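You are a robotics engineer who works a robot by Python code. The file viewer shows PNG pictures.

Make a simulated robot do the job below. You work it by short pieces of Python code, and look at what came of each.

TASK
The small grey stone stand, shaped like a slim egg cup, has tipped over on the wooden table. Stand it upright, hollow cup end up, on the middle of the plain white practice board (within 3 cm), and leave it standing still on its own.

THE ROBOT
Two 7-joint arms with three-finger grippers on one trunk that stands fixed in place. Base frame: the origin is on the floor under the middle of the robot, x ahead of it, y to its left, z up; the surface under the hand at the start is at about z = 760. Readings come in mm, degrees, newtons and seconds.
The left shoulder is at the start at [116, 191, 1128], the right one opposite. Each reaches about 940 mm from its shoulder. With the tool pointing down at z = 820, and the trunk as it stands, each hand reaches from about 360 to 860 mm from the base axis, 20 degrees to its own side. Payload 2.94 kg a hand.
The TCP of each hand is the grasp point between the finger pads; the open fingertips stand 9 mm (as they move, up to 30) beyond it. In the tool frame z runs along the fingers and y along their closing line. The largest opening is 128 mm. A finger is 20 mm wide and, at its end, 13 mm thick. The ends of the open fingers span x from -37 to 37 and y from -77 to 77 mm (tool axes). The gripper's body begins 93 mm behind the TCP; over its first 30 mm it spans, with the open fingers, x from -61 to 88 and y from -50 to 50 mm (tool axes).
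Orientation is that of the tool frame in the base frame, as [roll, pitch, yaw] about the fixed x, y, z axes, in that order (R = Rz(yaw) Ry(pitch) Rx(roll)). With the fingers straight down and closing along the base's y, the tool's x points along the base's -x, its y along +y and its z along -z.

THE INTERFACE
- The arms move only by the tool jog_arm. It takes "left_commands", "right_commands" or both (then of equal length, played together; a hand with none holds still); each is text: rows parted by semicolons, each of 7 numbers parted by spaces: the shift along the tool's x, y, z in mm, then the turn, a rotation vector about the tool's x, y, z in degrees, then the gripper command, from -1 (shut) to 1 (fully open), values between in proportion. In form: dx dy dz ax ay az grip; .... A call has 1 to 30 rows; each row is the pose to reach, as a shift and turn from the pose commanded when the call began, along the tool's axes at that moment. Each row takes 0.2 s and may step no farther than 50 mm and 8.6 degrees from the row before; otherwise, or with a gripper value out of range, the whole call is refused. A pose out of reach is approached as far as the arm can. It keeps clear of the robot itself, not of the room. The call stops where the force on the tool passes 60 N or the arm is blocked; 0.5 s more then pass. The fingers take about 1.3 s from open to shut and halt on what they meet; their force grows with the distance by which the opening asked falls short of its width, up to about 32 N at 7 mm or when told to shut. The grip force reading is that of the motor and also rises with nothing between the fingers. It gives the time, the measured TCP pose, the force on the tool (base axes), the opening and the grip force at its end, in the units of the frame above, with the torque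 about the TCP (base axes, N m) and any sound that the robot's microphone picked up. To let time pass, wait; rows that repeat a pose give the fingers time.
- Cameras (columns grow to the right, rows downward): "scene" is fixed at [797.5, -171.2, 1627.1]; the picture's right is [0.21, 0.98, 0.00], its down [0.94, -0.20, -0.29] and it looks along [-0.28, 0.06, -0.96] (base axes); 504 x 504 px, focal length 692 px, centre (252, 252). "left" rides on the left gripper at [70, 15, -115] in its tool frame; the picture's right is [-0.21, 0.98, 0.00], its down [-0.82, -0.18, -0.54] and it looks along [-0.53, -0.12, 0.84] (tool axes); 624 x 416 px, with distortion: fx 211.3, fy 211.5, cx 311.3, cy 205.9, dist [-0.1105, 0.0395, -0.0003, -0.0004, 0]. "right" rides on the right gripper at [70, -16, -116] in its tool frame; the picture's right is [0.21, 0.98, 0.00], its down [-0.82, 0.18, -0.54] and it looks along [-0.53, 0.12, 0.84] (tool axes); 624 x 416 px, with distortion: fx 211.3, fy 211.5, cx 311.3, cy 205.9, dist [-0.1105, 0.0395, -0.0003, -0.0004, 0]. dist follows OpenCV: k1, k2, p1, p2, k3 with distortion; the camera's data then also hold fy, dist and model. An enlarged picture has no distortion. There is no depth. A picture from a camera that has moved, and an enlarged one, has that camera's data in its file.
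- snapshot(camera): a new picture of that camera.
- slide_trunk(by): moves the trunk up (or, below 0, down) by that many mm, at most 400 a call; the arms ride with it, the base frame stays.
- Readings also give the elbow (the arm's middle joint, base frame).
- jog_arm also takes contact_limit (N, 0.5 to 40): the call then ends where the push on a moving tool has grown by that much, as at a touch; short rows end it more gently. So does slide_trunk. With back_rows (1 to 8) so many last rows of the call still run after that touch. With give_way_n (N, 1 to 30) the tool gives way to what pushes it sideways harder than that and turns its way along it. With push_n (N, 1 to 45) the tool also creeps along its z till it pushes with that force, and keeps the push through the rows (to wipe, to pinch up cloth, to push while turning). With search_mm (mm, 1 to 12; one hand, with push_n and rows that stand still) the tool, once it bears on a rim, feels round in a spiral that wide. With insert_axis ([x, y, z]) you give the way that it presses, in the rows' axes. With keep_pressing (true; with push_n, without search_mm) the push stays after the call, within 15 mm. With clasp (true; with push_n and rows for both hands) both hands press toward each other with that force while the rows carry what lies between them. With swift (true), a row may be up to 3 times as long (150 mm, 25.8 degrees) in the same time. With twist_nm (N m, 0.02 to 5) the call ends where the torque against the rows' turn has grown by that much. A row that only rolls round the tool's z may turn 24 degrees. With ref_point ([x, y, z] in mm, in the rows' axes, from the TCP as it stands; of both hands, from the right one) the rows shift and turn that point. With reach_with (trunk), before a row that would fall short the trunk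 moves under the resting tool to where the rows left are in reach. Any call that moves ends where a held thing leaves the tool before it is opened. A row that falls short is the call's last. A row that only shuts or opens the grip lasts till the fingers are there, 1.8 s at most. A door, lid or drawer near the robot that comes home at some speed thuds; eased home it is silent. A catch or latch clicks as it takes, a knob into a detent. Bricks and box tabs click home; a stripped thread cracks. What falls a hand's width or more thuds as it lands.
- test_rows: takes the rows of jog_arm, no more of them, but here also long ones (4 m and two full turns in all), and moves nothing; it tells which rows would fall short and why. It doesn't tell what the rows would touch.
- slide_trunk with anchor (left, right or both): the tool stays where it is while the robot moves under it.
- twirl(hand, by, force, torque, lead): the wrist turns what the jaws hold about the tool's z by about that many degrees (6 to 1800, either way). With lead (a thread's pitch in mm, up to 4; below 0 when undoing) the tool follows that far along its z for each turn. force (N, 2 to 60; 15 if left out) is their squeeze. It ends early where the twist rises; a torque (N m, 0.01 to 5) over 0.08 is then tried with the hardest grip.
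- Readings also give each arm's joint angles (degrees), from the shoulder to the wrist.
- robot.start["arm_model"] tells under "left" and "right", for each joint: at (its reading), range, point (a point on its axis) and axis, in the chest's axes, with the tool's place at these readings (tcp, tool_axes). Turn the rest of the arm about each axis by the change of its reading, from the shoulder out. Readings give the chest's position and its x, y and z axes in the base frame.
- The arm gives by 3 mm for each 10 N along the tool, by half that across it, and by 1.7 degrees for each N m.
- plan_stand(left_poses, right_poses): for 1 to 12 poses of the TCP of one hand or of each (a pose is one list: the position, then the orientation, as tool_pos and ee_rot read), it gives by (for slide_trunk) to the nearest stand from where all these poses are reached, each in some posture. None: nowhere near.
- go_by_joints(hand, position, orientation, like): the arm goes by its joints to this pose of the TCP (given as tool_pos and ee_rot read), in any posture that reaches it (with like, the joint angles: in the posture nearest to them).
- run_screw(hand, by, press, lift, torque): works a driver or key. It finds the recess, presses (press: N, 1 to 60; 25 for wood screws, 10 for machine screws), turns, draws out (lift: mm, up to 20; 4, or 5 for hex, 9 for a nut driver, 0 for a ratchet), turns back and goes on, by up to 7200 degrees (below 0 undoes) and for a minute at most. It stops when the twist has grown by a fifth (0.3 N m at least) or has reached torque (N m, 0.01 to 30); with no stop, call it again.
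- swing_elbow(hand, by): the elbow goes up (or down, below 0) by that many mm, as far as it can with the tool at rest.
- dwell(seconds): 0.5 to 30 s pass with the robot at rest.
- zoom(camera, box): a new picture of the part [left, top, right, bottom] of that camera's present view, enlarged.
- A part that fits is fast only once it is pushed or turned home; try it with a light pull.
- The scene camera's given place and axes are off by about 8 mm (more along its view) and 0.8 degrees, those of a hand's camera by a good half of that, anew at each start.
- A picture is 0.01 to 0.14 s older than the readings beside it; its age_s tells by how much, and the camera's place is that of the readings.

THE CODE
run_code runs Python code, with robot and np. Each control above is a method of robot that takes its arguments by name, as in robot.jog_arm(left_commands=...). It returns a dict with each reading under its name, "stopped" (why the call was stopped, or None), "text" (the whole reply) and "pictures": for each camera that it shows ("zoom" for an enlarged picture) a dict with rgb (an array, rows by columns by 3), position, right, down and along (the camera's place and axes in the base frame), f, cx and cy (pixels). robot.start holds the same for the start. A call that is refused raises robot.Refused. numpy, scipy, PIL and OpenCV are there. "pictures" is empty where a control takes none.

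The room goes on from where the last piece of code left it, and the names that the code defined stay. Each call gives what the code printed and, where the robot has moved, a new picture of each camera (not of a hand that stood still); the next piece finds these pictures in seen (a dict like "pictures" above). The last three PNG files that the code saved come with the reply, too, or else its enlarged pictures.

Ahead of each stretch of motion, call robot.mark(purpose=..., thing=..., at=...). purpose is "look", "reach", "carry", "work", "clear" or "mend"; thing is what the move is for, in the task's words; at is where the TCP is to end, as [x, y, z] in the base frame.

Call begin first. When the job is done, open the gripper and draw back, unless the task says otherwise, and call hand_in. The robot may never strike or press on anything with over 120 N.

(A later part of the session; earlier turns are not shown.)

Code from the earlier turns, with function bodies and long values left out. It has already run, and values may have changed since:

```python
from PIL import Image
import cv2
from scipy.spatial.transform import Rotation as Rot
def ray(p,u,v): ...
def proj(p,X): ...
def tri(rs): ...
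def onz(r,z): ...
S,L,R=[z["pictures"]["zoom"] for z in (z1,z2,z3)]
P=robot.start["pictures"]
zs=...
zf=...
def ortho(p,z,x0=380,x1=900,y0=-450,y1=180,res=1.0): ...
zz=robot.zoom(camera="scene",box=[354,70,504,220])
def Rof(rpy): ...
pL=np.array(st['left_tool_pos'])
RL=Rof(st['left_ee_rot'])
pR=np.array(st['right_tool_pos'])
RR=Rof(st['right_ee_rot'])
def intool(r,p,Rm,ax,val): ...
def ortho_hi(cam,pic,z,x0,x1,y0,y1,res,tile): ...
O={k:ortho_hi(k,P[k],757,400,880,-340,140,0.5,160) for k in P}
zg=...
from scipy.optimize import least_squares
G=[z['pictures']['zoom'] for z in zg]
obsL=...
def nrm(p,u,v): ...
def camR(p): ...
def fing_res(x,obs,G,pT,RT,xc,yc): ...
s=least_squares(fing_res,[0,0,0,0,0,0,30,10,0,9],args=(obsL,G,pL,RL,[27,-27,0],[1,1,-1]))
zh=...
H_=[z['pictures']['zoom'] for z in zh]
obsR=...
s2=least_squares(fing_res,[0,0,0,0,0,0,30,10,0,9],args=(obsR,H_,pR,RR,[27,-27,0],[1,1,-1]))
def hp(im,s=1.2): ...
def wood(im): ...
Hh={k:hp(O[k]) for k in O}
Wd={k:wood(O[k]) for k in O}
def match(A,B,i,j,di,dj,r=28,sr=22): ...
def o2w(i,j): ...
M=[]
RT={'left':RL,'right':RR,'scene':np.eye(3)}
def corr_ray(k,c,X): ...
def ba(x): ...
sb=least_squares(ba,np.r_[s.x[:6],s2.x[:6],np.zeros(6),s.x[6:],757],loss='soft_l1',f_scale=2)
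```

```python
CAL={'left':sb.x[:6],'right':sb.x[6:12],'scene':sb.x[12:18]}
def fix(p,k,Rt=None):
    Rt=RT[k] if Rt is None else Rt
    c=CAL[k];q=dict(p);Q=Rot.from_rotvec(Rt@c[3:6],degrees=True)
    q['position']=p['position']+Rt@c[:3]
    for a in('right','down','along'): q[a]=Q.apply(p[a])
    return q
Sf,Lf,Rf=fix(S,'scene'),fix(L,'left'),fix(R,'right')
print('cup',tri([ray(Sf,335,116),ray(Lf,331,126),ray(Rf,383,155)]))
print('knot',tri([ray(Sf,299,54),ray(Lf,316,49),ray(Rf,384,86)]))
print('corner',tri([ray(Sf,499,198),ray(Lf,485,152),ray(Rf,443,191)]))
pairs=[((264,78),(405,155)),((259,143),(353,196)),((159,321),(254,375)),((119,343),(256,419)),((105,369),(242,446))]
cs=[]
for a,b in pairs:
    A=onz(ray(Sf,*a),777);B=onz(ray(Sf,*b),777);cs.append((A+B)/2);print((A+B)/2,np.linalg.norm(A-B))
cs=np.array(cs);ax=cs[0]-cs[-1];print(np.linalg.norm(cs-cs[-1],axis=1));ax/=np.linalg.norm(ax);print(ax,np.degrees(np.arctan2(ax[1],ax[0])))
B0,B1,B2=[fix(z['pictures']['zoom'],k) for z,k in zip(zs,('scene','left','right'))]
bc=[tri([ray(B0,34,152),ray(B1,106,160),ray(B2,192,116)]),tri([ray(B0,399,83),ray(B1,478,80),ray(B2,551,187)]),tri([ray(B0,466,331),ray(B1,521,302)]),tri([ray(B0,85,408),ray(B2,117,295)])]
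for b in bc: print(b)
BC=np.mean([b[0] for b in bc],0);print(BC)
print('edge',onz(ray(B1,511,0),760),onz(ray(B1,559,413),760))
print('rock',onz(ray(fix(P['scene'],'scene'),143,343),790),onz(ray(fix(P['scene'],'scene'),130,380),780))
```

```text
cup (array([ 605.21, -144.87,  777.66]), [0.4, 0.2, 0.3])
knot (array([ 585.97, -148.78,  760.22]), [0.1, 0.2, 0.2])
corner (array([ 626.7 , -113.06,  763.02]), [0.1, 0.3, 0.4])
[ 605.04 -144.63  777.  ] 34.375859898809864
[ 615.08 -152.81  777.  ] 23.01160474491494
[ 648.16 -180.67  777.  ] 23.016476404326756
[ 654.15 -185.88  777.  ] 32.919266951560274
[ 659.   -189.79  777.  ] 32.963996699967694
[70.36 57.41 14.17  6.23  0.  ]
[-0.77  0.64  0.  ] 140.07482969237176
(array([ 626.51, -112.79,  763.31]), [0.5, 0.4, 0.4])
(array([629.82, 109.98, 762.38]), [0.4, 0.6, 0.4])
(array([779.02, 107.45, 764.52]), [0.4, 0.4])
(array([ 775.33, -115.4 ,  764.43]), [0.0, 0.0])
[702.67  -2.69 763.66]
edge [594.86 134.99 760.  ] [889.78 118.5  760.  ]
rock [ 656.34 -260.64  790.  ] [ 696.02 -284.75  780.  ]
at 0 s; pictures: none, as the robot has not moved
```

```python
from scipy.spatial.transform import Slerp
ZZ=fix(zz['pictures']['zoom'],'scene');F2=fix(zf[2]['pictures']['zoom'],'scene')
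for uv in [(363,145),(440,410),(470,414),(430,38),(452,50)]:
    print(uv,[intool(ray(ZZ,*uv),pL,RL,2,z) for z in(-93,-123,-160)])
for uv in [(30,126),(290,90),(302,60),(135,166),(225,150)]:
    print(uv,[intool(ray(F2,*uv),pR,RR,2,z) for z in(-93,-123,-160)])
print('thumb tip',intool(ray(ZZ,180,478),pL,RL,2,9),intool(ray(ZZ,220,474),pL,RL,2,9))
print('r tips',intool(ray(F2,62,232),pR,RR,2,9),intool(ray(F2,404,234),pR,RR,2,9))
PLf=fix(P['left'],'left')
print('palm edge',[intool(ray(PLf,*uv),pL,RL,2,-93) for uv in [(200,350),(300,343),(405,334)]])
foot=np.array([659,-189.8,776.5]);a=np.array([ax[0],ax[1],0]);up=np.array([0,0,1.])
def grasp_pose(th,s0,c,zt=29,yo=2.0,foot=foot,a=a):
    t=np.radians(th)
    z=-np.cos(t)*up-np.sin(t)*a;x=np.cos(t)*a-np.sin(t)*up;y=np.cross(z,x)
    Rm=np.stack([x,y,z],1)
    corner=foot+a*s0;corner[2]=760.2+c+74*np.sin(t)
    return corner-Rm@np.array([-37,-yo,zt]),Rm
pg,Rg=grasp_pose(8,9,2.2)
def rpy(Rm): return Rot.from_matrix(Rm).as_euler('xyz',degrees=True)
print(pg,rpy(Rg))
def place_R(th,head):
    t=np.radians(th);h=np.array([np.cos(np.radians(head)),np.sin(np.radians(head)),0])
    z=np.cos(t)*h-np.sin(t)*up;x=np.cos(t)*up+np.sin(t)*h
    return np.stack([x,np.cross(z,x),z],1)
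Rp=place_R(8,-93);pp=np.array([703,30,813.])
def rows(p0,R0,poses):
    out=[]
    for p,Rm,g in poses:
        d=R0.T@(p-p0);r=Rot.from_matrix(R0.T@Rm).as_rotvec(degrees=True)
        out.append(' '.join(f'{v:.3f}' for v in [*d,*r,g]))
    return '; '.join(out)
print(np.linalg.norm(Rot.from_matrix(Rg.T@Rp).as_rotvec(degrees=True)))
sl=Slerp([0,1],Rot.from_matrix([Rg,Rp]))
seq=[(pg+[0,0,70],Rg,0),(pg,Rg,0),(pg+[0,0,70],Rg,0)]+[((pg+[0,0,80])*(1-u)+(pp+[0,0,60])*u,sl(u).as_matrix(),0) for u in np.linspace(.1,1,10)]+[(pp,Rp,0),(pp+[0,70,10],Rp,0)]
t=robot.test_rows(left_commands=rows(pL,RL,seq));print(t)
```

```text
(363, 145) [array([ 38.96, -38.85, -93.  ]), array([  26.07,  -52.44, -123.  ]), array([  10.17,  -69.2 , -160.  ])]
(440, 410) [array([-34.01, -41.  , -93.  ]), array([ -42.81,  -54.46, -123.  ]), array([ -53.66,  -71.07, -160.  ])]
(470, 414) [array([-36.52, -34.03, -93.  ]), array([ -45.18,  -47.88, -123.  ]), array([ -55.86,  -64.98, -160.  ])]
(430, 38) [array([ 64.76, -12.95, -93.  ]), array([  50.42,  -27.99, -123.  ]), array([  32.74,  -46.54, -160.  ])]
(452, 50) [array([ 60.3 ,  -8.38, -93.  ]), array([  46.21,  -23.68, -123.  ]), array([  28.84,  -42.54, -160.  ])]
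(30, 126) [array([-30.51, -47.4 , -93.  ]), array([ -51.15,  -40.4 , -123.  ]), array([ -76.59,  -31.75, -160.  ])]
(290, 90) [array([-33.91,  37.78, -93.  ]), array([ -54.34,   39.75, -123.  ]), array([ -79.54,   42.17, -160.  ])]
(302, 60) [array([-23.45,  43.45, -93.  ]), array([ -44.5 ,   45.08, -123.  ]), array([ -70.46,   47.09, -160.  ])]
(135, 166) [array([-51.91, -15.86, -93.  ]), array([ -71.28,  -10.72, -123.  ]), array([ -95.16,   -4.38, -160.  ])]
(225, 150) [array([-51.85,  13.56, -93.  ]), array([ -71.22,   16.96, -123.  ]), array([ -95.11,   21.16, -160.  ])]
thumb tip [ -8.9 -75.9   9. ] [-10.08 -64.14   9.  ]
r tips [ -9.  -64.6   9. ] [-36.02  64.3    9.  ]
palm edge [array([ 33.25, -22.68, -93.  ]), array([ 32.83,  -1.87, -93.  ]), array([ 31.18,  17.4 , -93.  ])]
[ 622.19 -156.38  796.27] [180.     8.   140.07]
143.16695326285114
{'stopped': None, 'text': 'every row is in reach', 'every row is in reach': '', 'pictures': {}}
at 0 s; pictures: scene
```

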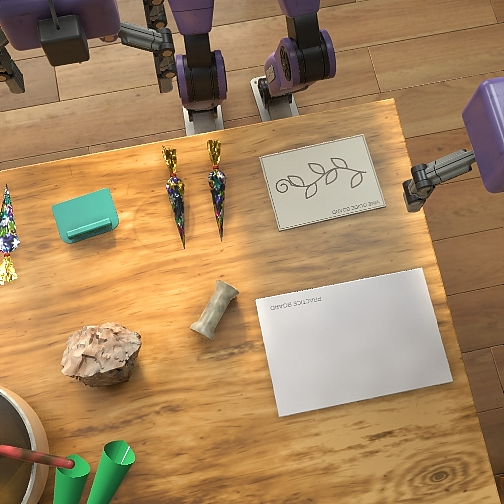

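```python
TH=7
pg,Rg=grasp_pose(TH,9,2.5,zt=30,yo=1.0)
pre=pg-Rg[:,2]*50
def ease(n):
    t=np.arange(1,n+1)/n;return t*t*(3-2*t)
def bez(pts,u):
    pts=[np.array(p,float) for p in pts]
    while len(pts)>1: pts=[p*(1-u)+q*u for p,q in zip(pts,pts[1:])]
    return pts[0]
GO=48/64-1
sl=Slerp([0,1],Rot.from_matrix([RL,Rg]))
seq=[(bez([pL,pre-Rg[:,2]*90,pre],u),sl(u).as_matrix(),1+(GO-1)*min(1,u*1.2)) for u in ease(13)]
print(max(np.linalg.norm(q[0]-p[0]) for p,q in zip(seq,seq[1:])))
robot.mark(purpose="reach",thing="small grey stone stand",at=[float(v) for v in pg])
r=robot.jog_arm(left_commands=rows(pL,RL,seq));print(r['text']);print(pre,rpy(Rg))
cmdP,cmdR=pre,Rg
```

```text
42.45291639699158
clock: 3.0
left_tool_pos: [616.5, -152.1, 845.3]
left_ee_rot: [179.9, 6.9, 140.3]
left_wrist_force: [-0.6, -0.2, -1.5]
left_moment: [-0.01, 0.04, 0.0]
left_opening: 48.2
left_grasp_force: 0.1
left_joint angles: [111.4, 27.6, -69.3, 79.5, 75.8, -86.5, 35.5]
left_elbow: [476.0, 183.0, 1075.1]
right_tool_pos: [423.2, -242.0, 1037.6]
right_ee_rot: [-179.9, 0.1, -180.0]
right_wrist_force: [-0.2, 0.2, -0.5]
right_moment: [-0.03, -0.01, 0.03]
right_opening: 127.9
right_grasp_force: 0.1
right_joint angles: [79.2, 86.7, -12.9, 130.3, -69.5, 112.9, -111.7]
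right_elbow: [282.8, -515.4, 1133.3]
left joints allow a turn about the tool's z of: [200.0, -140.0]
trunk travel left (down, up): [-334.0, 213.0]
chest position: [67.9, -1.3, 1129.8]
chest axes: [[0.8403, -0.0001, -0.5422], [0.0, 1.0, -0.0001], [0.5422, 0.0001, 0.8403]]
[ 617.1  -153.43  846.61] [180.     7.   140.07]
at 3 s; pictures: scene, left
```

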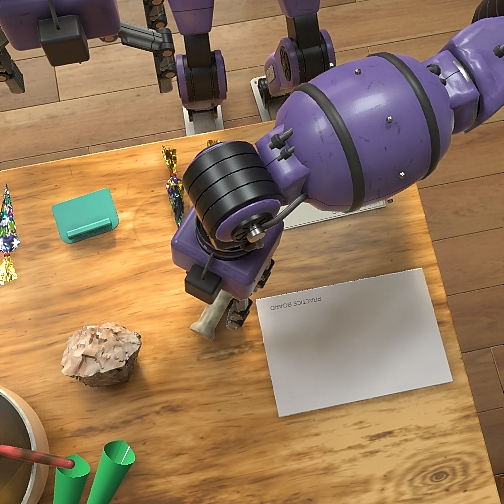

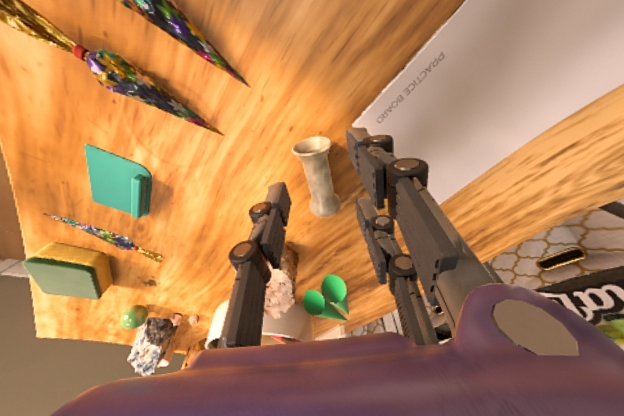

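```python
PROF=[(0,16.5),(6.2,16.5),(14.2,11.5),(57.4,11.5),(70.3,17.2)]
def circ(f,a,s,rad,n=60):
    u=np.cross(a,[0.3,0.5,0.81]);u/=np.linalg.norm(u);v=np.cross(a,u);t=np.linspace(0,2*np.pi,n)
    return f+a*s+rad*(np.outer(np.cos(t),u)+np.outer(np.sin(t),v))
def draw(p,curves,name,sc=2,gam=0.8):
    im=cv2.resize(((p['rgb']/255.)**gam*255).astype(np.uint8),None,fx=sc,fy=sc,interpolation=cv2.INTER_CUBIC)
    for c,col in curves:
        cv2.polylines(im,[np.int32(proj(p,c)*sc*16)],False,col,1,cv2.LINE_AA,4)
    Image.fromarray(im).save(name)
def pads(p,Rm,op,zt):
    return [(np.array([[x+10,y,zt],[x-10,y,zt],[x-10,y,zt-29.3],[x+10,y,zt-29.3],[x+10,y,zt]])@Rm.T+p,(0,255,255)) for x,y in((27,op/2+.8),(-27,op/2+.8),(0,-op/2-.8))]
p1=np.array(r['left_tool_pos']);R1=Rof(r['left_ee_rot'])
q=robot.zoom(camera="left",box=[255,110,395,245])['pictures']['zoom'];Q1=fix(q,'left',R1)
a3=np.array([a[0],a[1],0.01])
draw(Q1,[(circ(foot,a3,*pr),(255,0,0)) for pr in PROF]+pads(p1,R1,48.2,30)+[(np.array([bc[1][0],bc[0][0],bc[3][0]]),(0,0,255))],'ov.png')
print(R1.T@(q['position']-p1))
```

```text
[  72.43   13.92 -116.12]
at 3 s; pictures: ov.png
```

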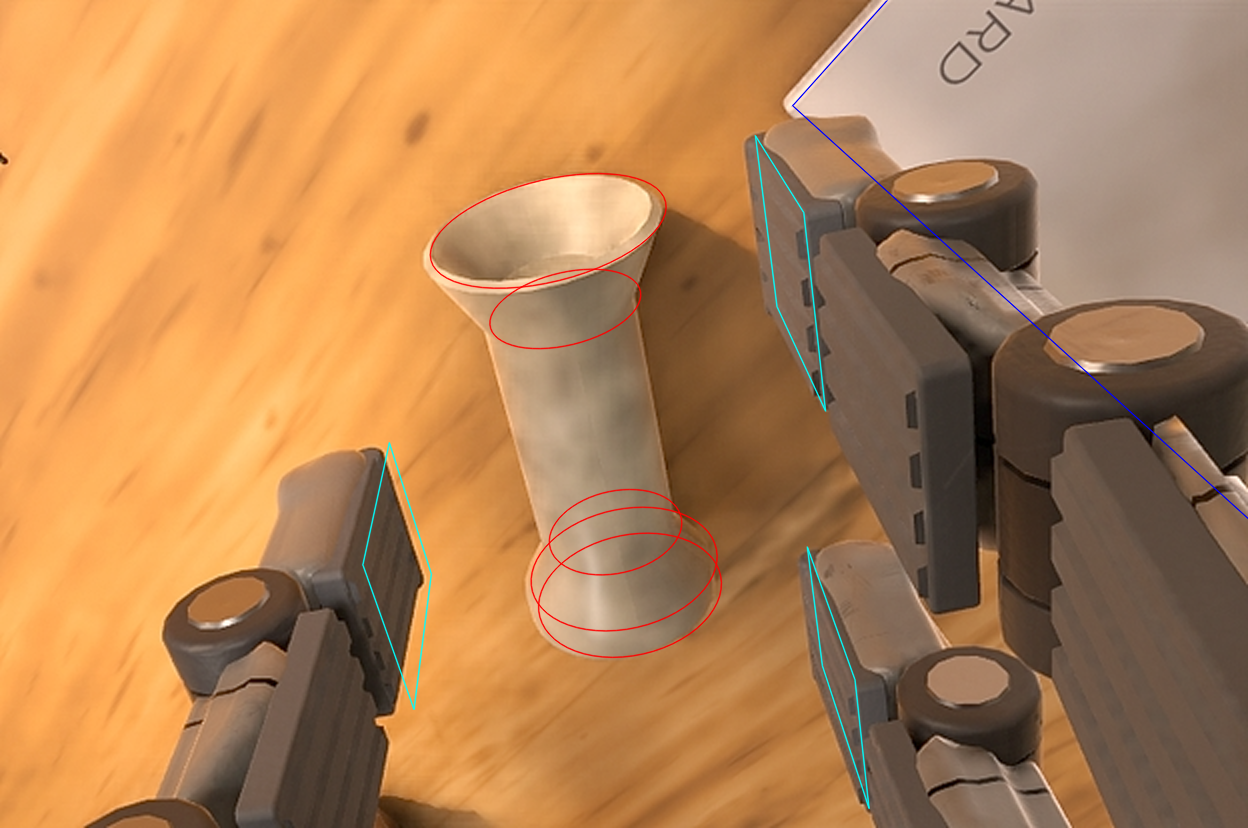

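```python
pg2=pg+Rg@np.array([-1.0,0,-0.6])
GC=20/64-1
seq=[(pre+(pg2-pre)*u,Rg,GO) for u in ease(6)]+[(pg2,Rg,g) for g in (34/64-1,GC,GC)]
robot.mark(purpose="reach",thing="small grey stone stand",at=[float(v) for v in pg2])
r=robot.jog_arm(left_commands=rows(cmdP,cmdR,seq));print(r['text']);print(pg2)
cmdP,cmdR=pg2,Rg
p2=np.array(r['left_tool_pos']);R2=Rof(r['left_ee_rot'])
q=robot.zoom(camera="left",box=[255,120,405,275])['pictures']['zoom'];Q2=fix(q,'left',R2)
draw(Q2,[(circ(foot,a3,*pr),(255,0,0)) for pr in PROF]+pads(p2,R2,r['left_opening'],30),'ov.png')
print(R2.T@(q['position']-p2))
```

```text
clock: 5.7
left_tool_pos: [620.6, -156.5, 796.1]
left_ee_rot: [180.0, 7.0, 139.8]
left_wrist_force: [-0.7, 0.4, -0.1]
left_mean force: [-0.16, -0.04, 0.12]
left_moment: [0.01, 0.03, -0.02]
left_opening: 30.8
left_grasp_force: 29.8
left_joint angles: [108.8, 25.5, -72.2, 75.7, 73.8, -82.0, 33.5]
left_elbow: [474.8, 174.4, 1052.4]
right_tool_pos: [423.2, -242.1, 1037.5]
right_ee_rot: [-179.9, 0.1, -180.0]
right_wrist_force: [0.6, -0.1, -1.5]
right_mean force: [-0.04, -0.12, 0.11]
right_moment: [0.01, 0.0, -0.02]
right_opening: 127.9
right_grasp_force: 0.0
right_joint angles: [79.3, 86.7, -12.9, 130.2, -69.4, 113.0, -111.7]
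right_elbow: [281.9, -516.5, 1134.7]
left joints allow a turn about the tool's z of: [200.0, -180.0]
trunk travel left (down, up): [-334.0, 213.0]
chest position: [66.7, 0.5, 1130.1]
chest axes: [[0.8399, 0.0, -0.5428], [0.0, 1.0, 0.0], [0.5428, 0.0, 0.8399]]
[ 622.48 -157.93  797.7 ]
[  69.95   14.39 -115.59]
at 6 s; pictures: scene, left, ov.png
```

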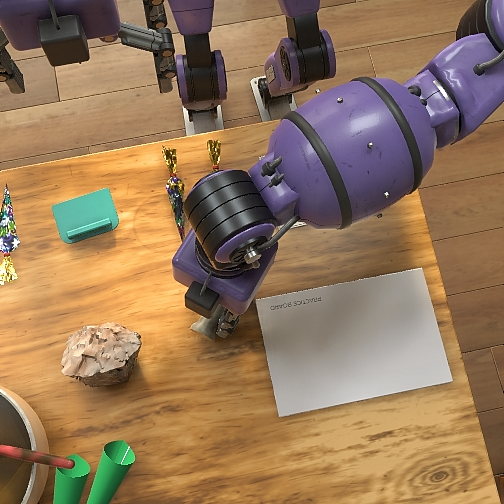

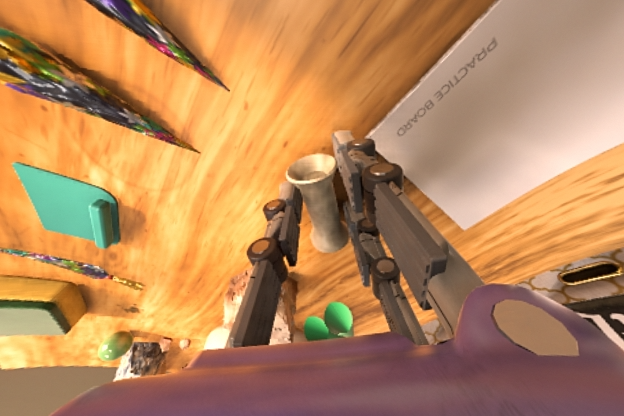

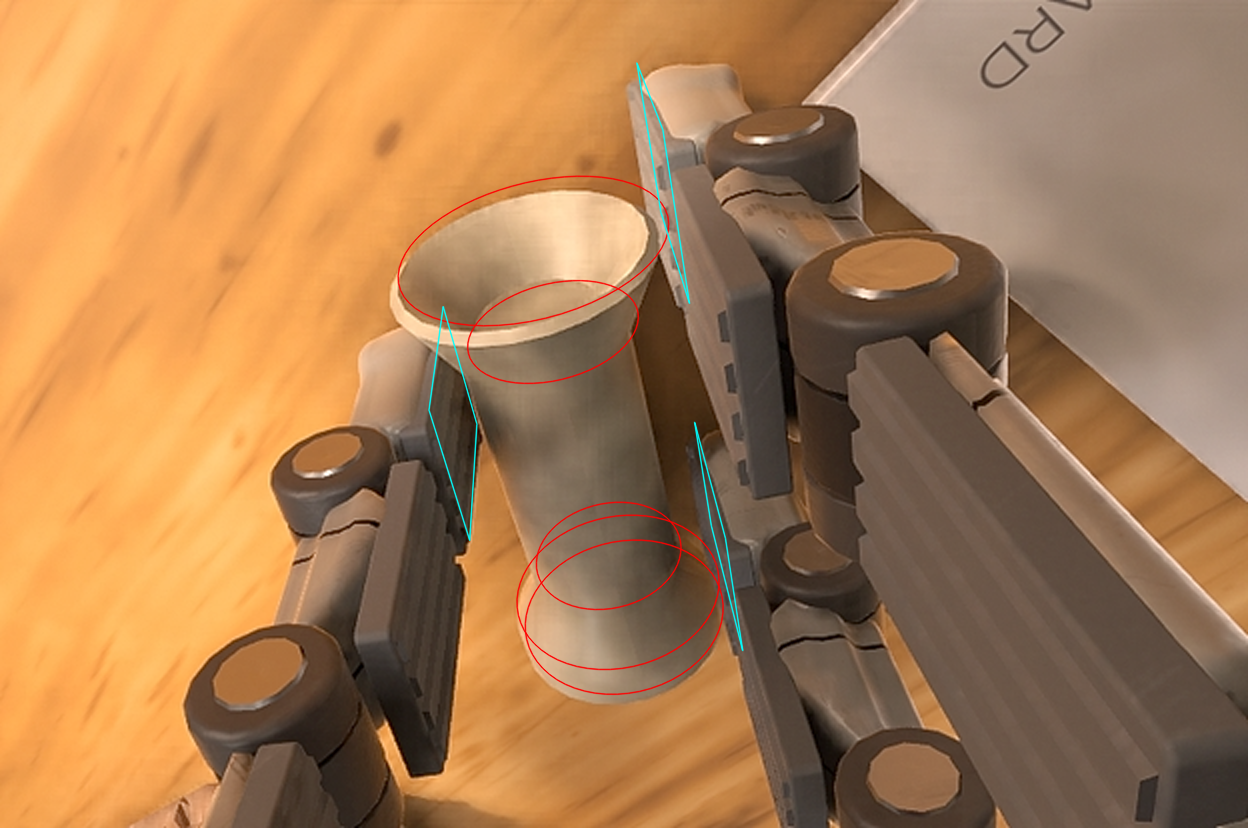

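```python
Ct=RL.T@(PLf['position']-pL);Rct=RL.T@camR(PLf)
def toolcam(q):
    t=dict(q);t['position']=Ct;t['right'],t['down'],t['along']=Rct.T;return t
T2=toolcam(q)
def fit_obj(cam,rim,side,ft,x0):
    def unp(x):
        d=np.array([1,x[3],x[4]]);return x[:3],d/np.linalg.norm(d)
    def res(x):
        f,d=unp(x);out=[]
        c=proj(cam,circ(f,d,70.3,17.2,400))*2
        for uv in rim: out.append(cv2.pointPolygonTest(c.astype(np.float32),tuple(map(float,uv)),True))
        h=cv2.convexHull(np.float32(np.vstack([proj(cam,circ(f,d,s_,11.5,400))*2 for s_ in(14,57)])))
        for uv in side: out.append(cv2.pointPolygonTest(h,tuple(map(float,uv)),True))
        h=cv2.convexHull(np.float32(np.vstack([proj(cam,circ(f,d,s_,16.5,400))*2 for s_ in(0,6.2)])))
        for uv in ft: out.append(cv2.pointPolygonTest(h,tuple(map(float,uv)),True))
        return np.array(out+list((x-x0)/np.array([4,4,4,.1,.1])))
    def jac(x):
        e=np.diag([.1,.1,.1,.002,.002]);return np.stack([(res(x+k)-res(x-k))/(2*k.sum()) for k in e],1)
    s=least_squares(res,x0,jac);return (*unp(s.x),s.fun)
f0=Rg.T@(foot-pg2);d0=Rg.T@a3;x0=np.r_[f0,d0[1]/d0[0],d0[2]/d0[0]]
ft_,dt_,e=fit_obj(T2,[(390,298),(410,330),(470,347),(560,331),(630,288),(660,238),(640,203),(580,188),(490,207),(420,250)],[(482,440),(520,527),(636,350),(660,470)],[(517,612),(540,675),(605,704),(670,686),(712,645)],x0)
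print(f0,d0,ft_,dt_,e)
draw(T2,[(circ(ft_,dt_,*pr),(255,0,0)) for pr in PROF]+pads(np.zeros(3),np.eye(3),r['left_opening'],30),'ov.png')
def place_pose(ft,dt,head,target):
    Rm=place_R(TH,head);d=Rm@dt;k=np.cross(d,up)
    Rm=Rot.from_rotvec(k/np.linalg.norm(k)*np.arcsin(np.linalg.norm(k))).as_matrix()@Rm
    return target-Rm@ft,Rm
TGT=np.array([BC[0],BC[1]+6,763.4])
pp,Rp=place_pose(f0,d0/np.linalg.norm(d0),-91,TGT)
hov=pp+[0,0,25]
print(pp,rpy(Rp))
for nm,X in dict(finger=[-37,20,30],knuckle=[-39,25,0],body=[-45,0,-93],box=[-61,0,-107],worst=[-61,0,-93]).items(): print(nm,pp+Rp@X)
sl=Slerp([0,1],Rot.from_matrix([Rg,Rp]))
N=26;tt=np.arange(1,N+1)/N
def trap(t,k=0.2):
    t=np.clip(t,0,1);v=1/(1-k)
    return np.where(t<k,v*t*t/(2*k),np.where(t>1-k,1-v*(1-t)**2/(2*k),v*(t-k/2)))
seq=[(bez([pg2,pg2+[0,0,120],hov+[0,0,90],hov],float(trap(t,.12))),sl(float(trap((t-.06)/.9,.18))).as_matrix(),GC) for t in tt]
pts=np.array([[x,y,z] for x in(-39,39) for y in(-30,30) for z in(42,)]+[[x,y,z] for x in(-61,88) for y in(-50,50) for z in(-93,-140)])
prev=(pg2,Rg)
for p_,R_,g in seq:
    print(p_,round(np.linalg.norm(p_-prev[0]),1),round(np.degrees(Rot.from_matrix(prev[1].T@R_).magnitude()),1),'low',round((pts@R_.T+p_)[:,2].min()),'wrist',p_-238*R_[:,2]);prev=(p_,R_)
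print(robot.test_rows(left_commands=rows(cmdP,cmdR,seq+[(pp,Rp,GC),(pp-70*Rp[:,2],Rp,GC)]))['text'])
```

```text
[-45.52  -1.    26.95] [ 0.99  0.   -0.13] [-48.05  -0.51  27.22] [ 0.99 -0.02 -0.14] [-0.6  -0.18 -1.15 -0.22  2.33 -0.95 -2.93 -2.23  1.72  3.98 -4.23  3.29
 -0.44  0.96  0.67 -0.89 -1.75  1.56  1.74 -0.63  0.12  0.07 -0.19 -0.12]
[702.03  24.04 812.07] [-180.    -82.43  -91.  ]
finger [681.6   -0.47 771.44]
knuckle [677.12  29.61 773.41]
body [703.74 122.14 779.72]
box [704.02 138.13 765.7 ]
worst [703.78 124.25 763.86]
[ 622.49 -157.9   800.21] 2.5 0.0 low 754 wrist [ 600.25 -139.29 1036.43]
[ 622.66 -157.51  807.53] 7.3 0.2 low 761 wrist [ 600.86 -138.72 1043.78]
[ 623.39 -155.85  819.08] 11.7 1.7 low 772 wrist [ 605.85 -135.33 1055.54]
[ 625.   -152.16  832.33] 13.9 3.5 low 785 wrist [ 616.17 -127.78 1068.92]
[ 627.33 -146.83  844.36] 13.4 5.2 low 797 wrist [ 631.36 -115.95 1080.32]
[ 630.3  -140.03  855.15] 13.1 7.0 low 808 wrist [ 650.67  -99.35 1088.76]
[ 633.83 -131.96  864.69] 13.0 7.5 low 814 wrist [ 670.52  -79.41 1093.89]
[ 637.84 -122.8   872.99] 13.0 7.5 low 819 wrist [ 689.28  -57.22 1095.92]
[ 642.24 -112.72  880.06] 13.1 7.5 low 823 wrist [ 706.61  -33.19 1094.94]
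[ 646.97 -101.92  885.9 ] 13.2 7.5 low 826 wrist [ 722.21   -7.72 1091.11]
[651.93 -90.56 890.53] 13.2 7.5 low 829 wrist [ 735.81   18.73 1084.6 ]
[657.05 -78.85 893.94] 13.2 7.5 low 831 wrist [ 747.18   45.73 1075.6 ]
[662.25 -66.95 896.14] 13.2 7.5 low 832 wrist [ 756.14   72.84 1064.33]
[667.46 -55.05 897.13] 13.0 7.5 low 832 wrist [ 762.54   99.6  1051.04]
[672.58 -43.33 896.93] 12.8 7.5 low 832 wrist [ 766.28  125.59 1035.97]
[677.54 -31.98 895.54] 12.5 7.5 low 832 wrist [ 767.31  150.37 1019.38]
[682.27 -21.17 892.96] 12.1 7.5 low 831 wrist [ 765.61  173.53 1001.54]
[686.67 -11.1  889.2 ] 11.6 7.5 low 829 wrist [761.22 194.67 982.72]
[690.68  -1.93 884.26] 11.2 7.5 low 827 wrist [754.2  213.43 963.19]
[694.21   6.14 878.16] 10.7 7.5 low 823 wrist [744.67 229.45 943.2 ]
[697.18  12.94 870.89] 10.4 7.5 low 819 wrist [732.89 242.38 923.08]
[699.51  18.27 862.46] 10.2 6.2 low 814 wrist [721.84 251.39 904.88]
[701.12  21.96 852.9 ] 10.4 4.4 low 805 wrist [713.38 256.9  888.93]
[701.85  23.62 844.4 ] 8.7 2.6 low 796 wrist [707.94 259.32 876.86]
[702.02  24.01 838.95] 5.5 0.8 low 791 wrist [706.14 259.9  870.31]
[702.03  24.04 837.07] 1.9 0.0 low 789 wrist [706.15 259.93 868.44]
every row is in reach
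at 6 s; pictures: scene, ov.png
```

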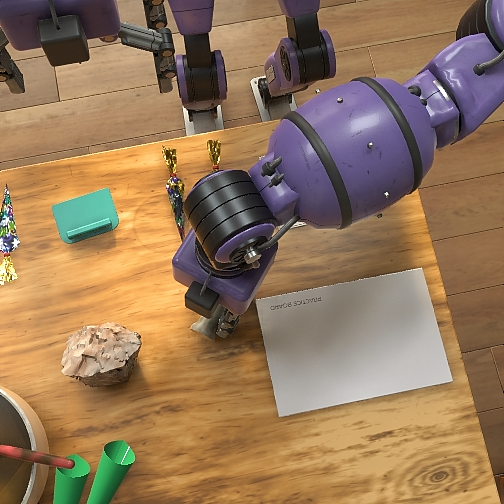

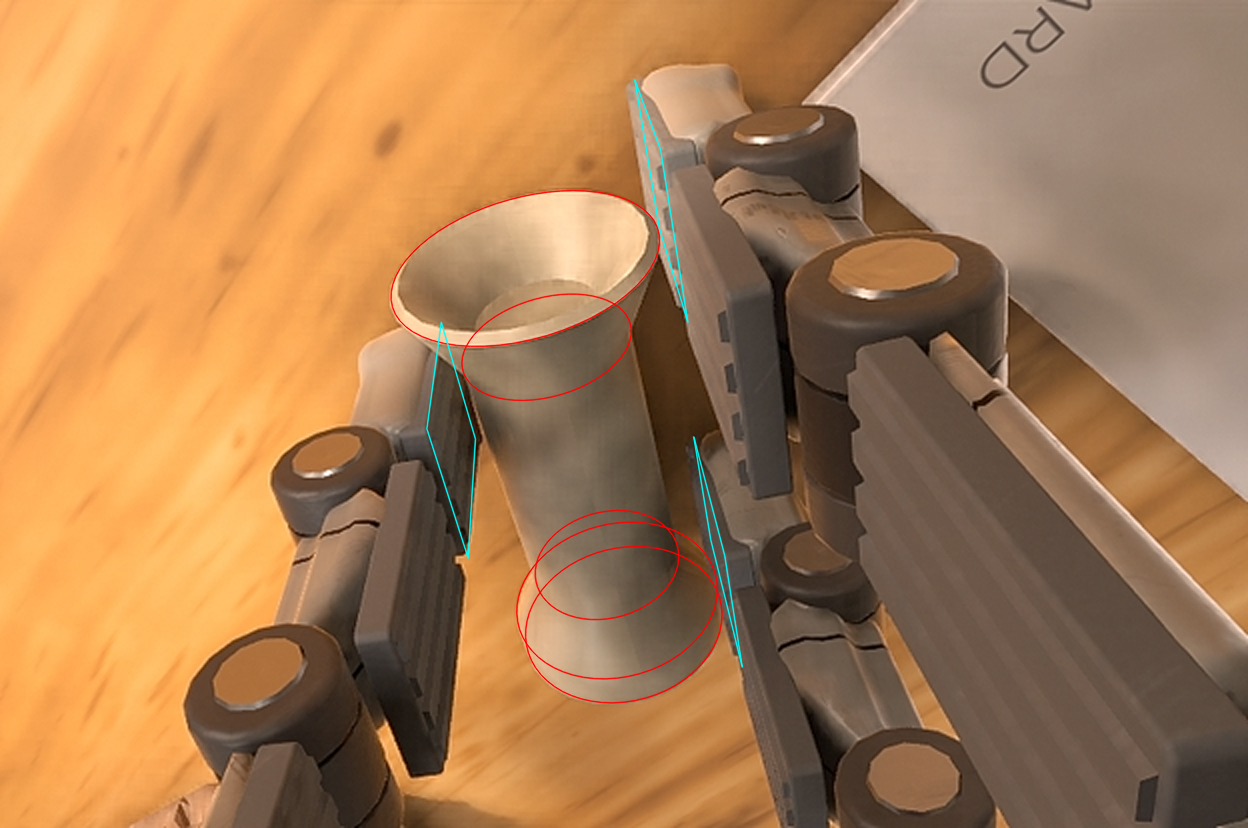

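```python
pp,Rp=place_pose(ft_,(dt_+d0)/np.linalg.norm(dt_+d0),-91,TGT)
hov=pp+[0,0,18]
sl=Slerp([0,1],Rot.from_matrix([Rg,Rp]))
seq=[(bez([pg2,pg2+[0,0,120],hov+[0,0,90],hov],float(trap(t,.12))),sl(float(trap((t-.06)/.9,.18))).as_matrix(),GC) for t in tt]
robot.mark(purpose="carry",thing="small grey stone stand",at=[float(v) for v in pp])
r=robot.jog_arm(left_commands=rows(cmdP,cmdR,seq));print(r['text']);print(hov,rpy(Rp))
cmdP,cmdR=hov,Rp
p3=np.array(r['left_tool_pos']);R3=Rof(r['left_ee_rot'])
q=robot.zoom(camera="left",box=[255,120,405,275])['pictures']['zoom'];T3=toolcam(q)
draw(T3,[(circ(ft_,dt_,*pr),(255,0,0)) for pr in PROF],'ov.png')
fw=p3+R3@ft_;dw=R3@dt_;print(fw,dw)
u,v=proj(fix(P['scene'],'scene'),fw+35*dw)[0]
S3=fix(robot.zoom(camera="scene",box=[int(u-42),int(v-42),int(u+42),int(v+42)])['pictures']['zoom'],'scene')
draw(S3,[(circ(fw,dw,*pr),(255,0,0)) for pr in (PROF[0],PROF[-1])],'ov2.png')
R3c=fix(robot.zoom(camera="right",box=[330,200,500,310])['pictures']['zoom'],'right')
draw(R3c,[(circ(fw,dw,*pr),(255,0,0)) for pr in (PROF[0],PROF[-1])],'ov3.png')
```

```text
clock: 11.4
left_tool_pos: [701.1, 23.2, 831.3]
left_ee_rot: [-176.5, -82.1, -94.2]
left_wrist_force: [0.4, 0.0, -1.1]
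left_moment: [-0.01, -0.01, -0.02]
left_opening: 30.8
left_grasp_force: 29.7
left_joint angles: [75.1, 41.1, -32.3, 55.0, 135.6, -72.3, 85.1]
left_elbow: [382.6, 340.2, 922.8]
right_tool_pos: [423.2, -242.0, 1037.6]
right_ee_rot: [-179.9, 0.1, -180.0]
right_wrist_force: [-0.1, 0.0, -0.4]
right_moment: [0.0, 0.01, -0.03]
right_opening: 127.9
right_grasp_force: 0.1
right_joint angles: [79.3, 86.7, -12.9, 130.3, -69.5, 113.0, -111.7]
right_elbow: [281.9, -516.5, 1134.7]
left joints allow a turn about the tool's z of: [260.0, -100.0]
trunk travel left (down, up): [-334.0, 213.0]
chest position: [66.6, 0.6, 1130.2]
chest axes: [[0.8399, 0.0, -0.5427], [0.0, 1.0, 0.0], [0.5427, 0.0, 0.8399]]
[702.05  23.66 832.73] [-176.19  -82.07  -94.78]
[701.78   2.82 779.98] [0.01 0.01 1.  ]
at 11 s; pictures: scene, left, ov.png, ov2.png, ov3.png
```

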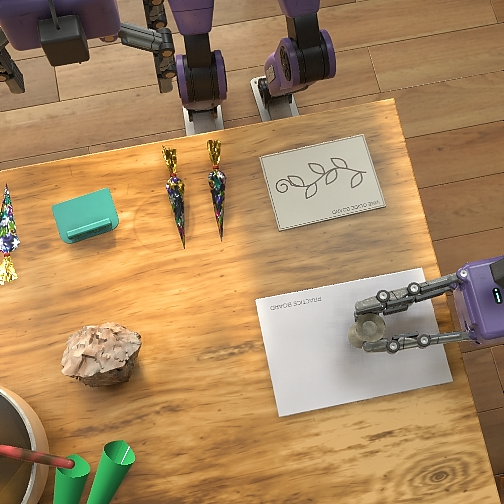

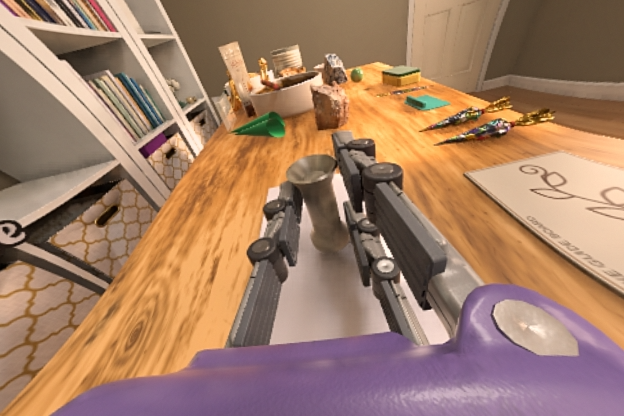

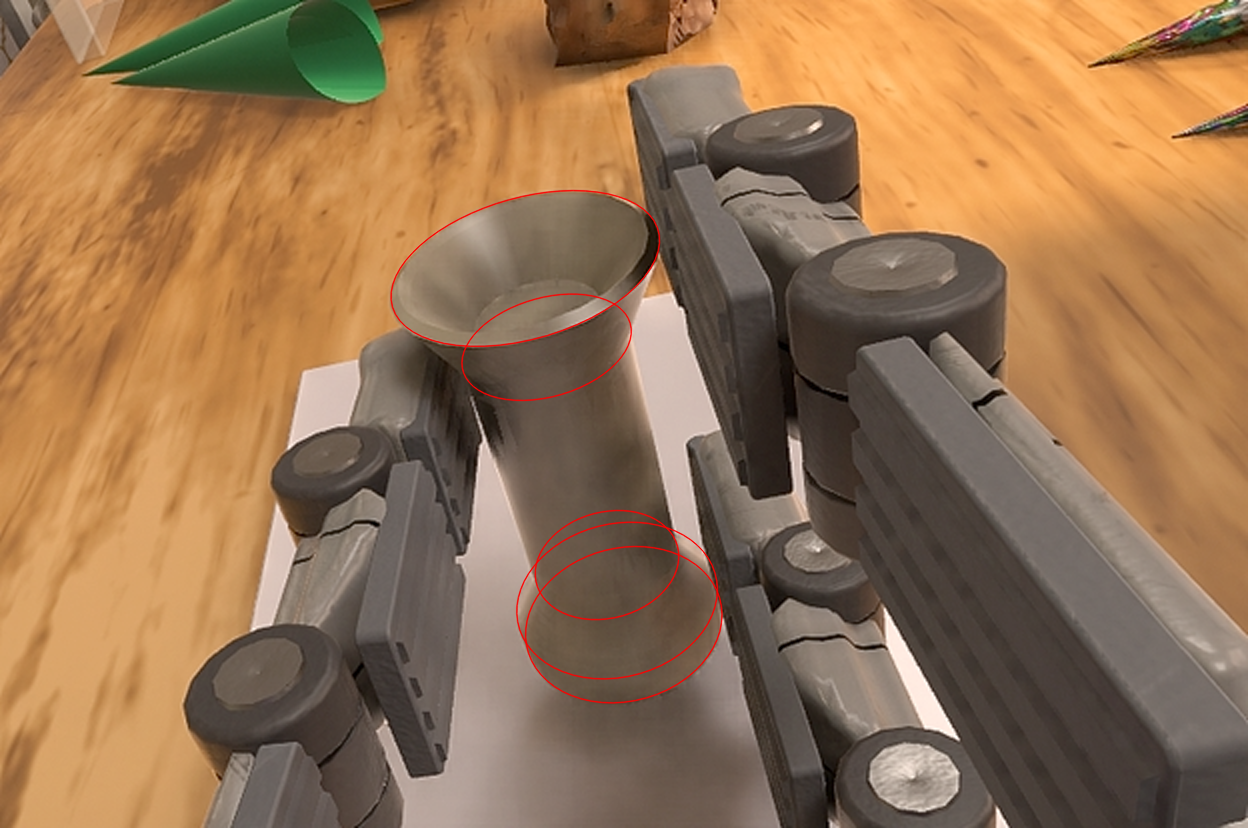

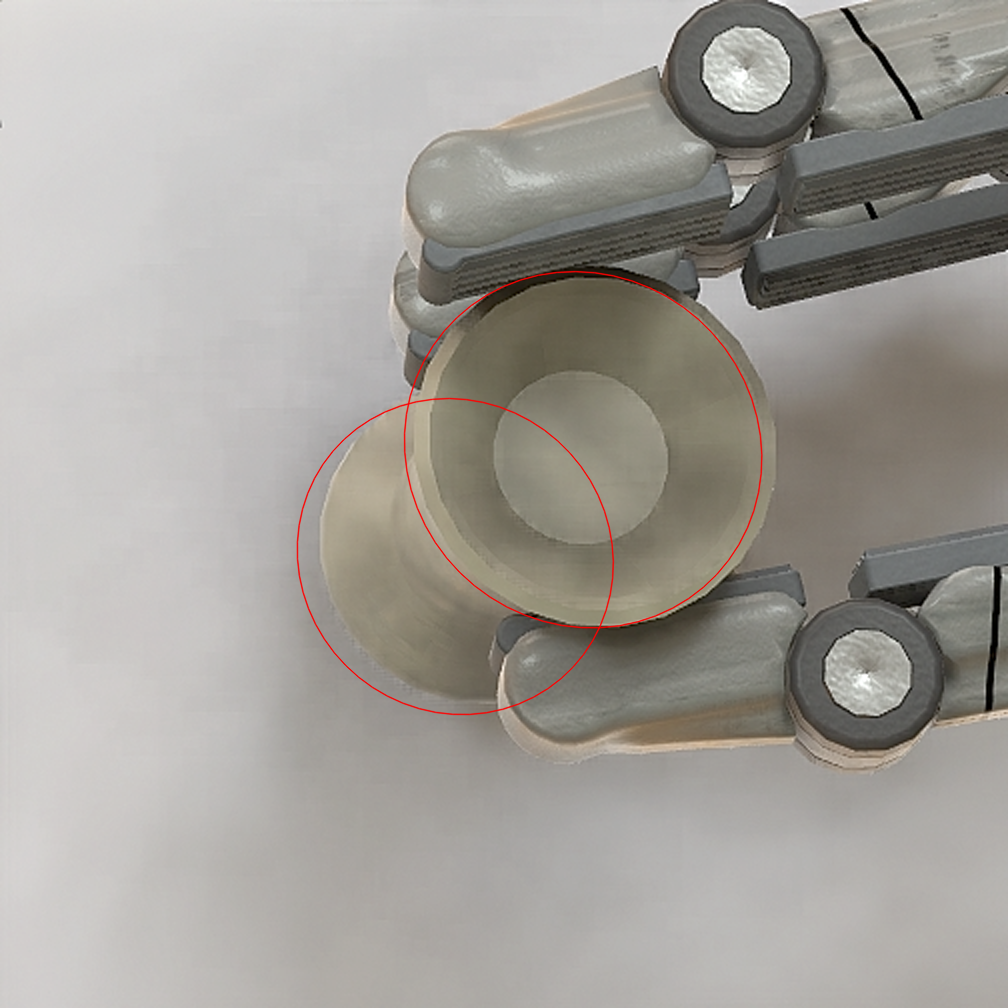

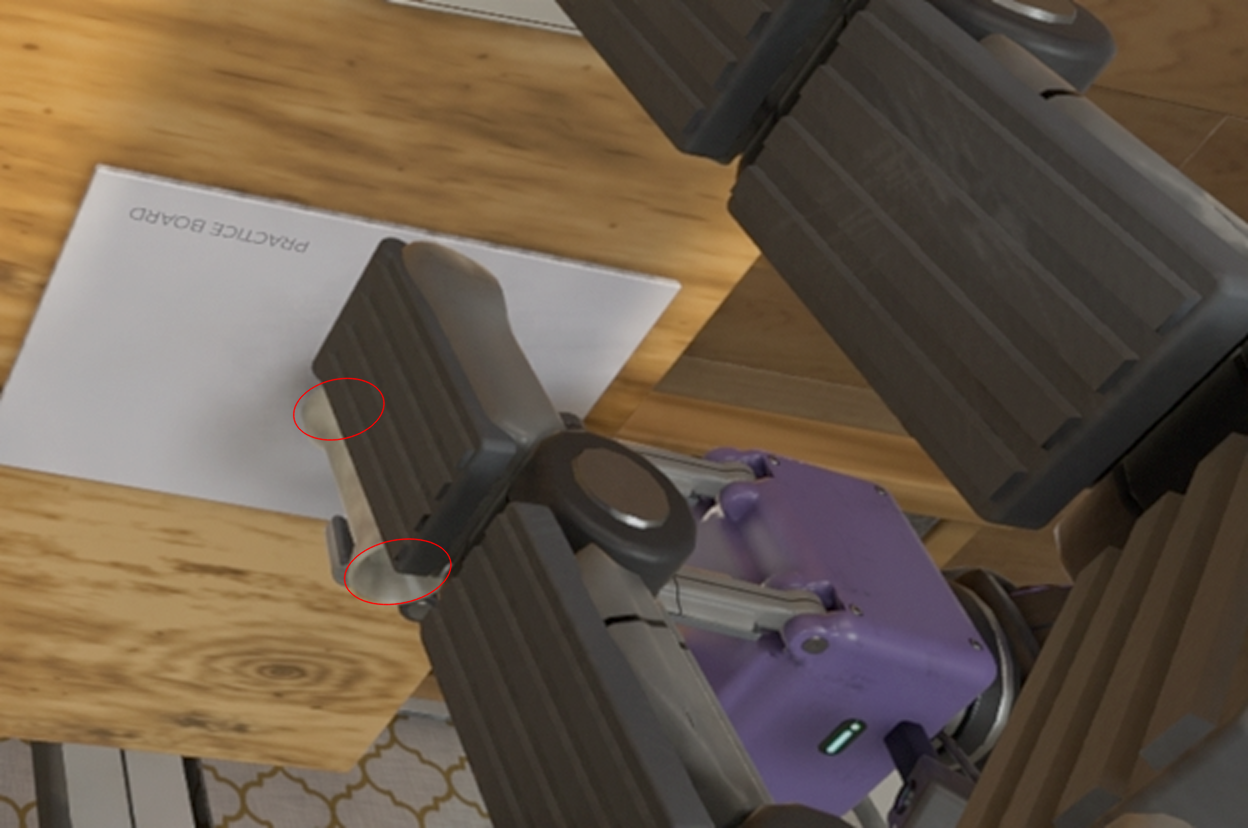

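```python
dz=[3,7.5,11,13.2,14.6,15.6,16.6,17.6,18.6,19.6,20.6,21.6]
seq=[]
for i,d in enumerate(dz):
    Rm=Rot.from_rotvec([0,-1.0*min(1,(i+1)/4),0],degrees=True).as_matrix()@Rp
    seq.append((hov-[0,0,d],Rm,GC))
robot.mark(purpose="carry",thing="small grey stone stand",at=[float(v) for v in pp])
r=robot.jog_arm(left_commands=rows(cmdP,cmdR,seq),contact_limit=2.5);print(r['text'])
p4=np.array(r['left_tool_pos']);R4=Rof(r['left_ee_rot'])
q=robot.zoom(camera="left",box=[255,120,405,275])['pictures']['zoom'];T4=toolcam(q)
draw(T4,[(circ(ft_,dt_,*PROF[-1]),(255,0,0))],'ov.png')
print(p4+R4@ft_,R4@dt_)
```

```text
clock: 13.8
left_tool_pos: [701.9, 25.1, 815.9]
left_ee_rot: [-168.8, -82.2, -101.9]
left_wrist_force: [0.5, 0.5, 0.3]
left_moment: [-0.04, 0.04, -0.01]
left_opening: 30.8
left_grasp_force: 30.0
left_joint angles: [75.0, 39.5, -31.9, 51.9, 135.2, -73.4, 81.9]
left_elbow: [379.4, 332.0, 918.0]
right_tool_pos: [423.1, -242.1, 1037.5]
right_ee_rot: [-179.9, 0.0, -180.0]
right_wrist_force: [0.2, 0.2, -1.0]
right_moment: [0.01, 0.01, 0.01]
right_opening: 127.9
right_grasp_force: 0.0
right_joint angles: [79.3, 86.7, -12.9, 130.3, -69.4, 113.0, -111.7]
right_elbow: [281.9, -516.5, 1134.7]
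left joints allow a turn about the tool's z of: [260.0, -100.0]
trunk travel left (down, up): [-334.0, 213.0]
chest position: [66.5, 0.5, 1130.2]
chest axes: [[0.84, 0.0, -0.5426], [0.0, 1.0, 0.0], [0.5426, 0.0, 0.84]]
stopped in row 10 (left hand): the force on the tool changed by as much as was asked; the commanded pose now lies on the row's line, as far along as the tool got
[703.47   4.5  764.69] [-0.01  0.01  1.  ]
at 14 s; pictures: scene, left, ov.png
```

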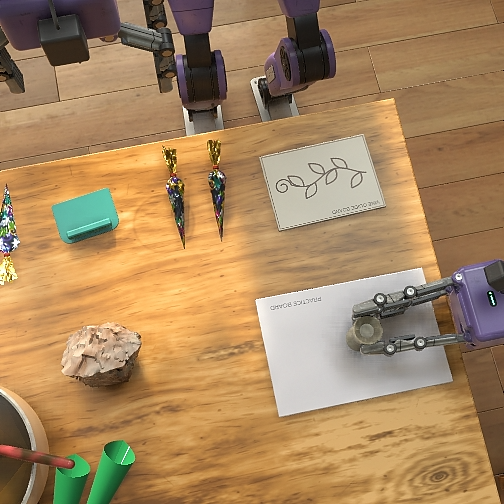

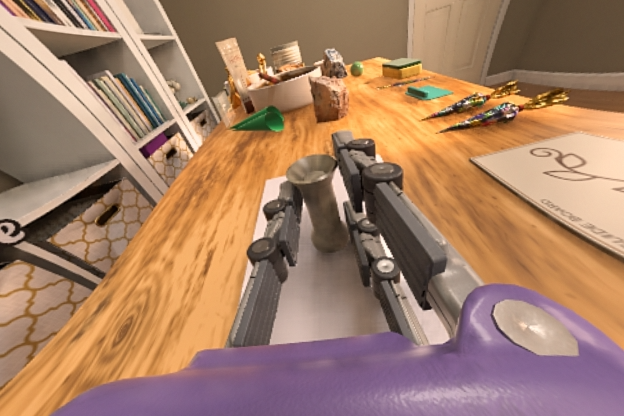

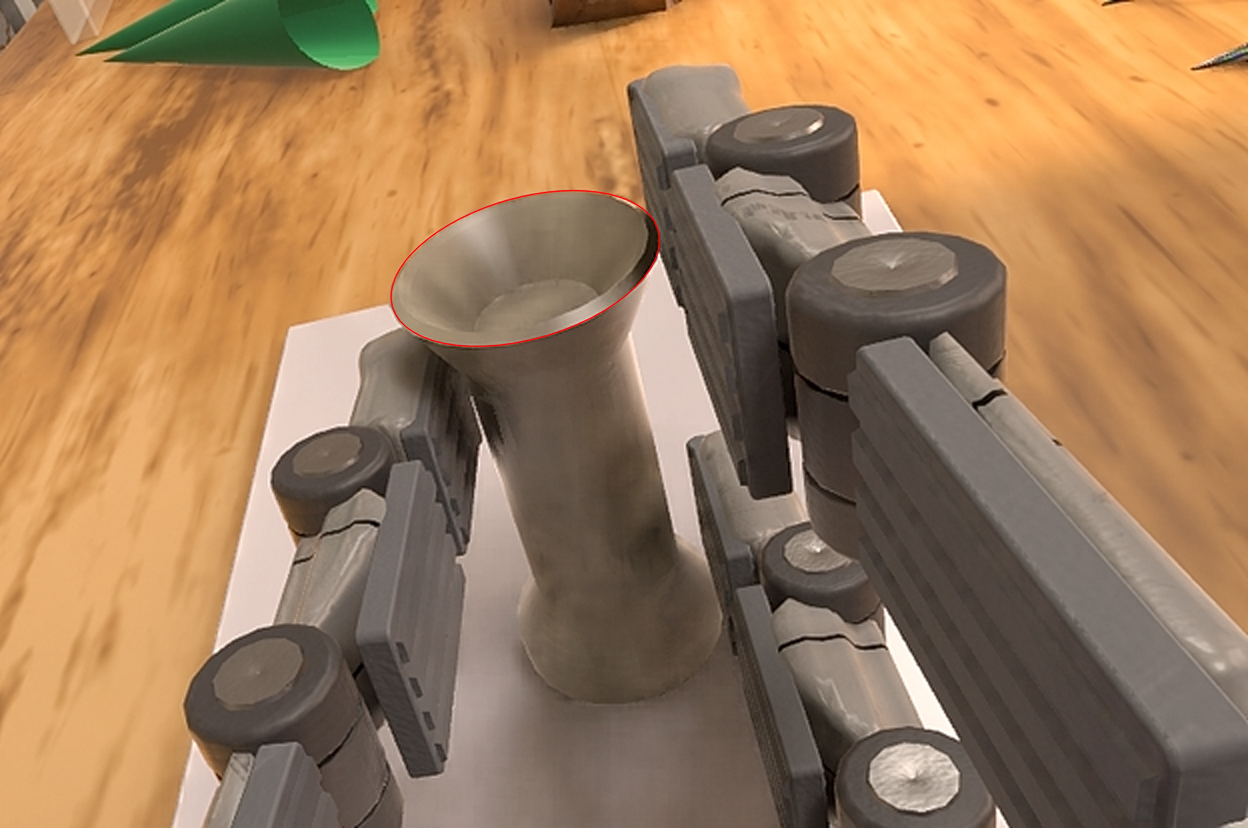

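```python
back=-R4[:,2]
end=p4+back*105+[0,0,75]
seq=[(p4,R4,42/64-1),(p4,R4,64/64-1)]+[(bez([p4,p4+back*75,end],u),R4,min(1,u*1.3)) for u in ease(9)]
print(robot.test_rows(left_commands=rows(p4,R4,seq))['text'])
robot.mark(purpose="clear",thing="small grey stone stand",at=[float(v) for v in end])
r=robot.jog_arm(left_commands=rows(p4,R4,seq));print(r['text'])
p5=np.array(r['left_tool_pos']);R5=Rof(r['left_ee_rot'])
Ps=fix(robot.zoom(camera="scene",box=[240,230,470,460])['pictures']['zoom'],'scene')
draw(Ps,[(circ(BC,up,0,30),(255,0,0)),(np.array([b[0] for b in bc+bc[:1]]),(0,0,255))],'ov2.png')
Pl=fix(robot.snapshot(camera="left")['pictures']['left'],'left',R5)
u,v=proj(Pl,BC+[0,6,35])[0]
Zl=fix(robot.zoom(camera="left",box=[int(u-60),int(v-45),int(u+60),int(v+45)])['pictures']['zoom'],'left',R5)
draw(Zl,[(circ(BC,up,0,30),(255,0,0))],'ov.png')
```

```text
every row is in reach
clock: 17.5
left_tool_pos: [704.1, 128.6, 903.6]
left_ee_rot: [-169.5, -82.0, -101.4]
left_wrist_force: [-0.4, 0.0, -0.4]
left_moment: [0.01, -0.01, -0.03]
left_opening: 127.6
left_grasp_force: 0.0
left_joint angles: [75.3, 51.6, -27.6, 56.4, 139.6, -81.1, 88.5]
left_elbow: [368.8, 395.5, 960.6]
right_tool_pos: [423.2, -242.1, 1037.5]
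right_ee_rot: [-179.9, 0.0, -180.0]
right_wrist_force: [1.0, 0.2, 0.0]
right_moment: [0.02, 0.01, 0.0]
right_opening: 127.9
right_grasp_force: 0.1
right_joint angles: [79.3, 86.7, -12.9, 130.2, -69.4, 113.0, -111.7]
right_elbow: [281.9, -516.5, 1134.7]
left joints allow a turn about the tool's z of: [270.0, -90.0]
trunk travel left (down, up): [-334.0, 213.0]
chest position: [66.6, 0.5, 1130.2]
chest axes: [[0.8399, 0.0, -0.5427], [0.0, 1.0, 0.0], [0.5427, 0.0, 0.8399]]
at 18 s; pictures: scene, left, ov2.png, ov.png
```

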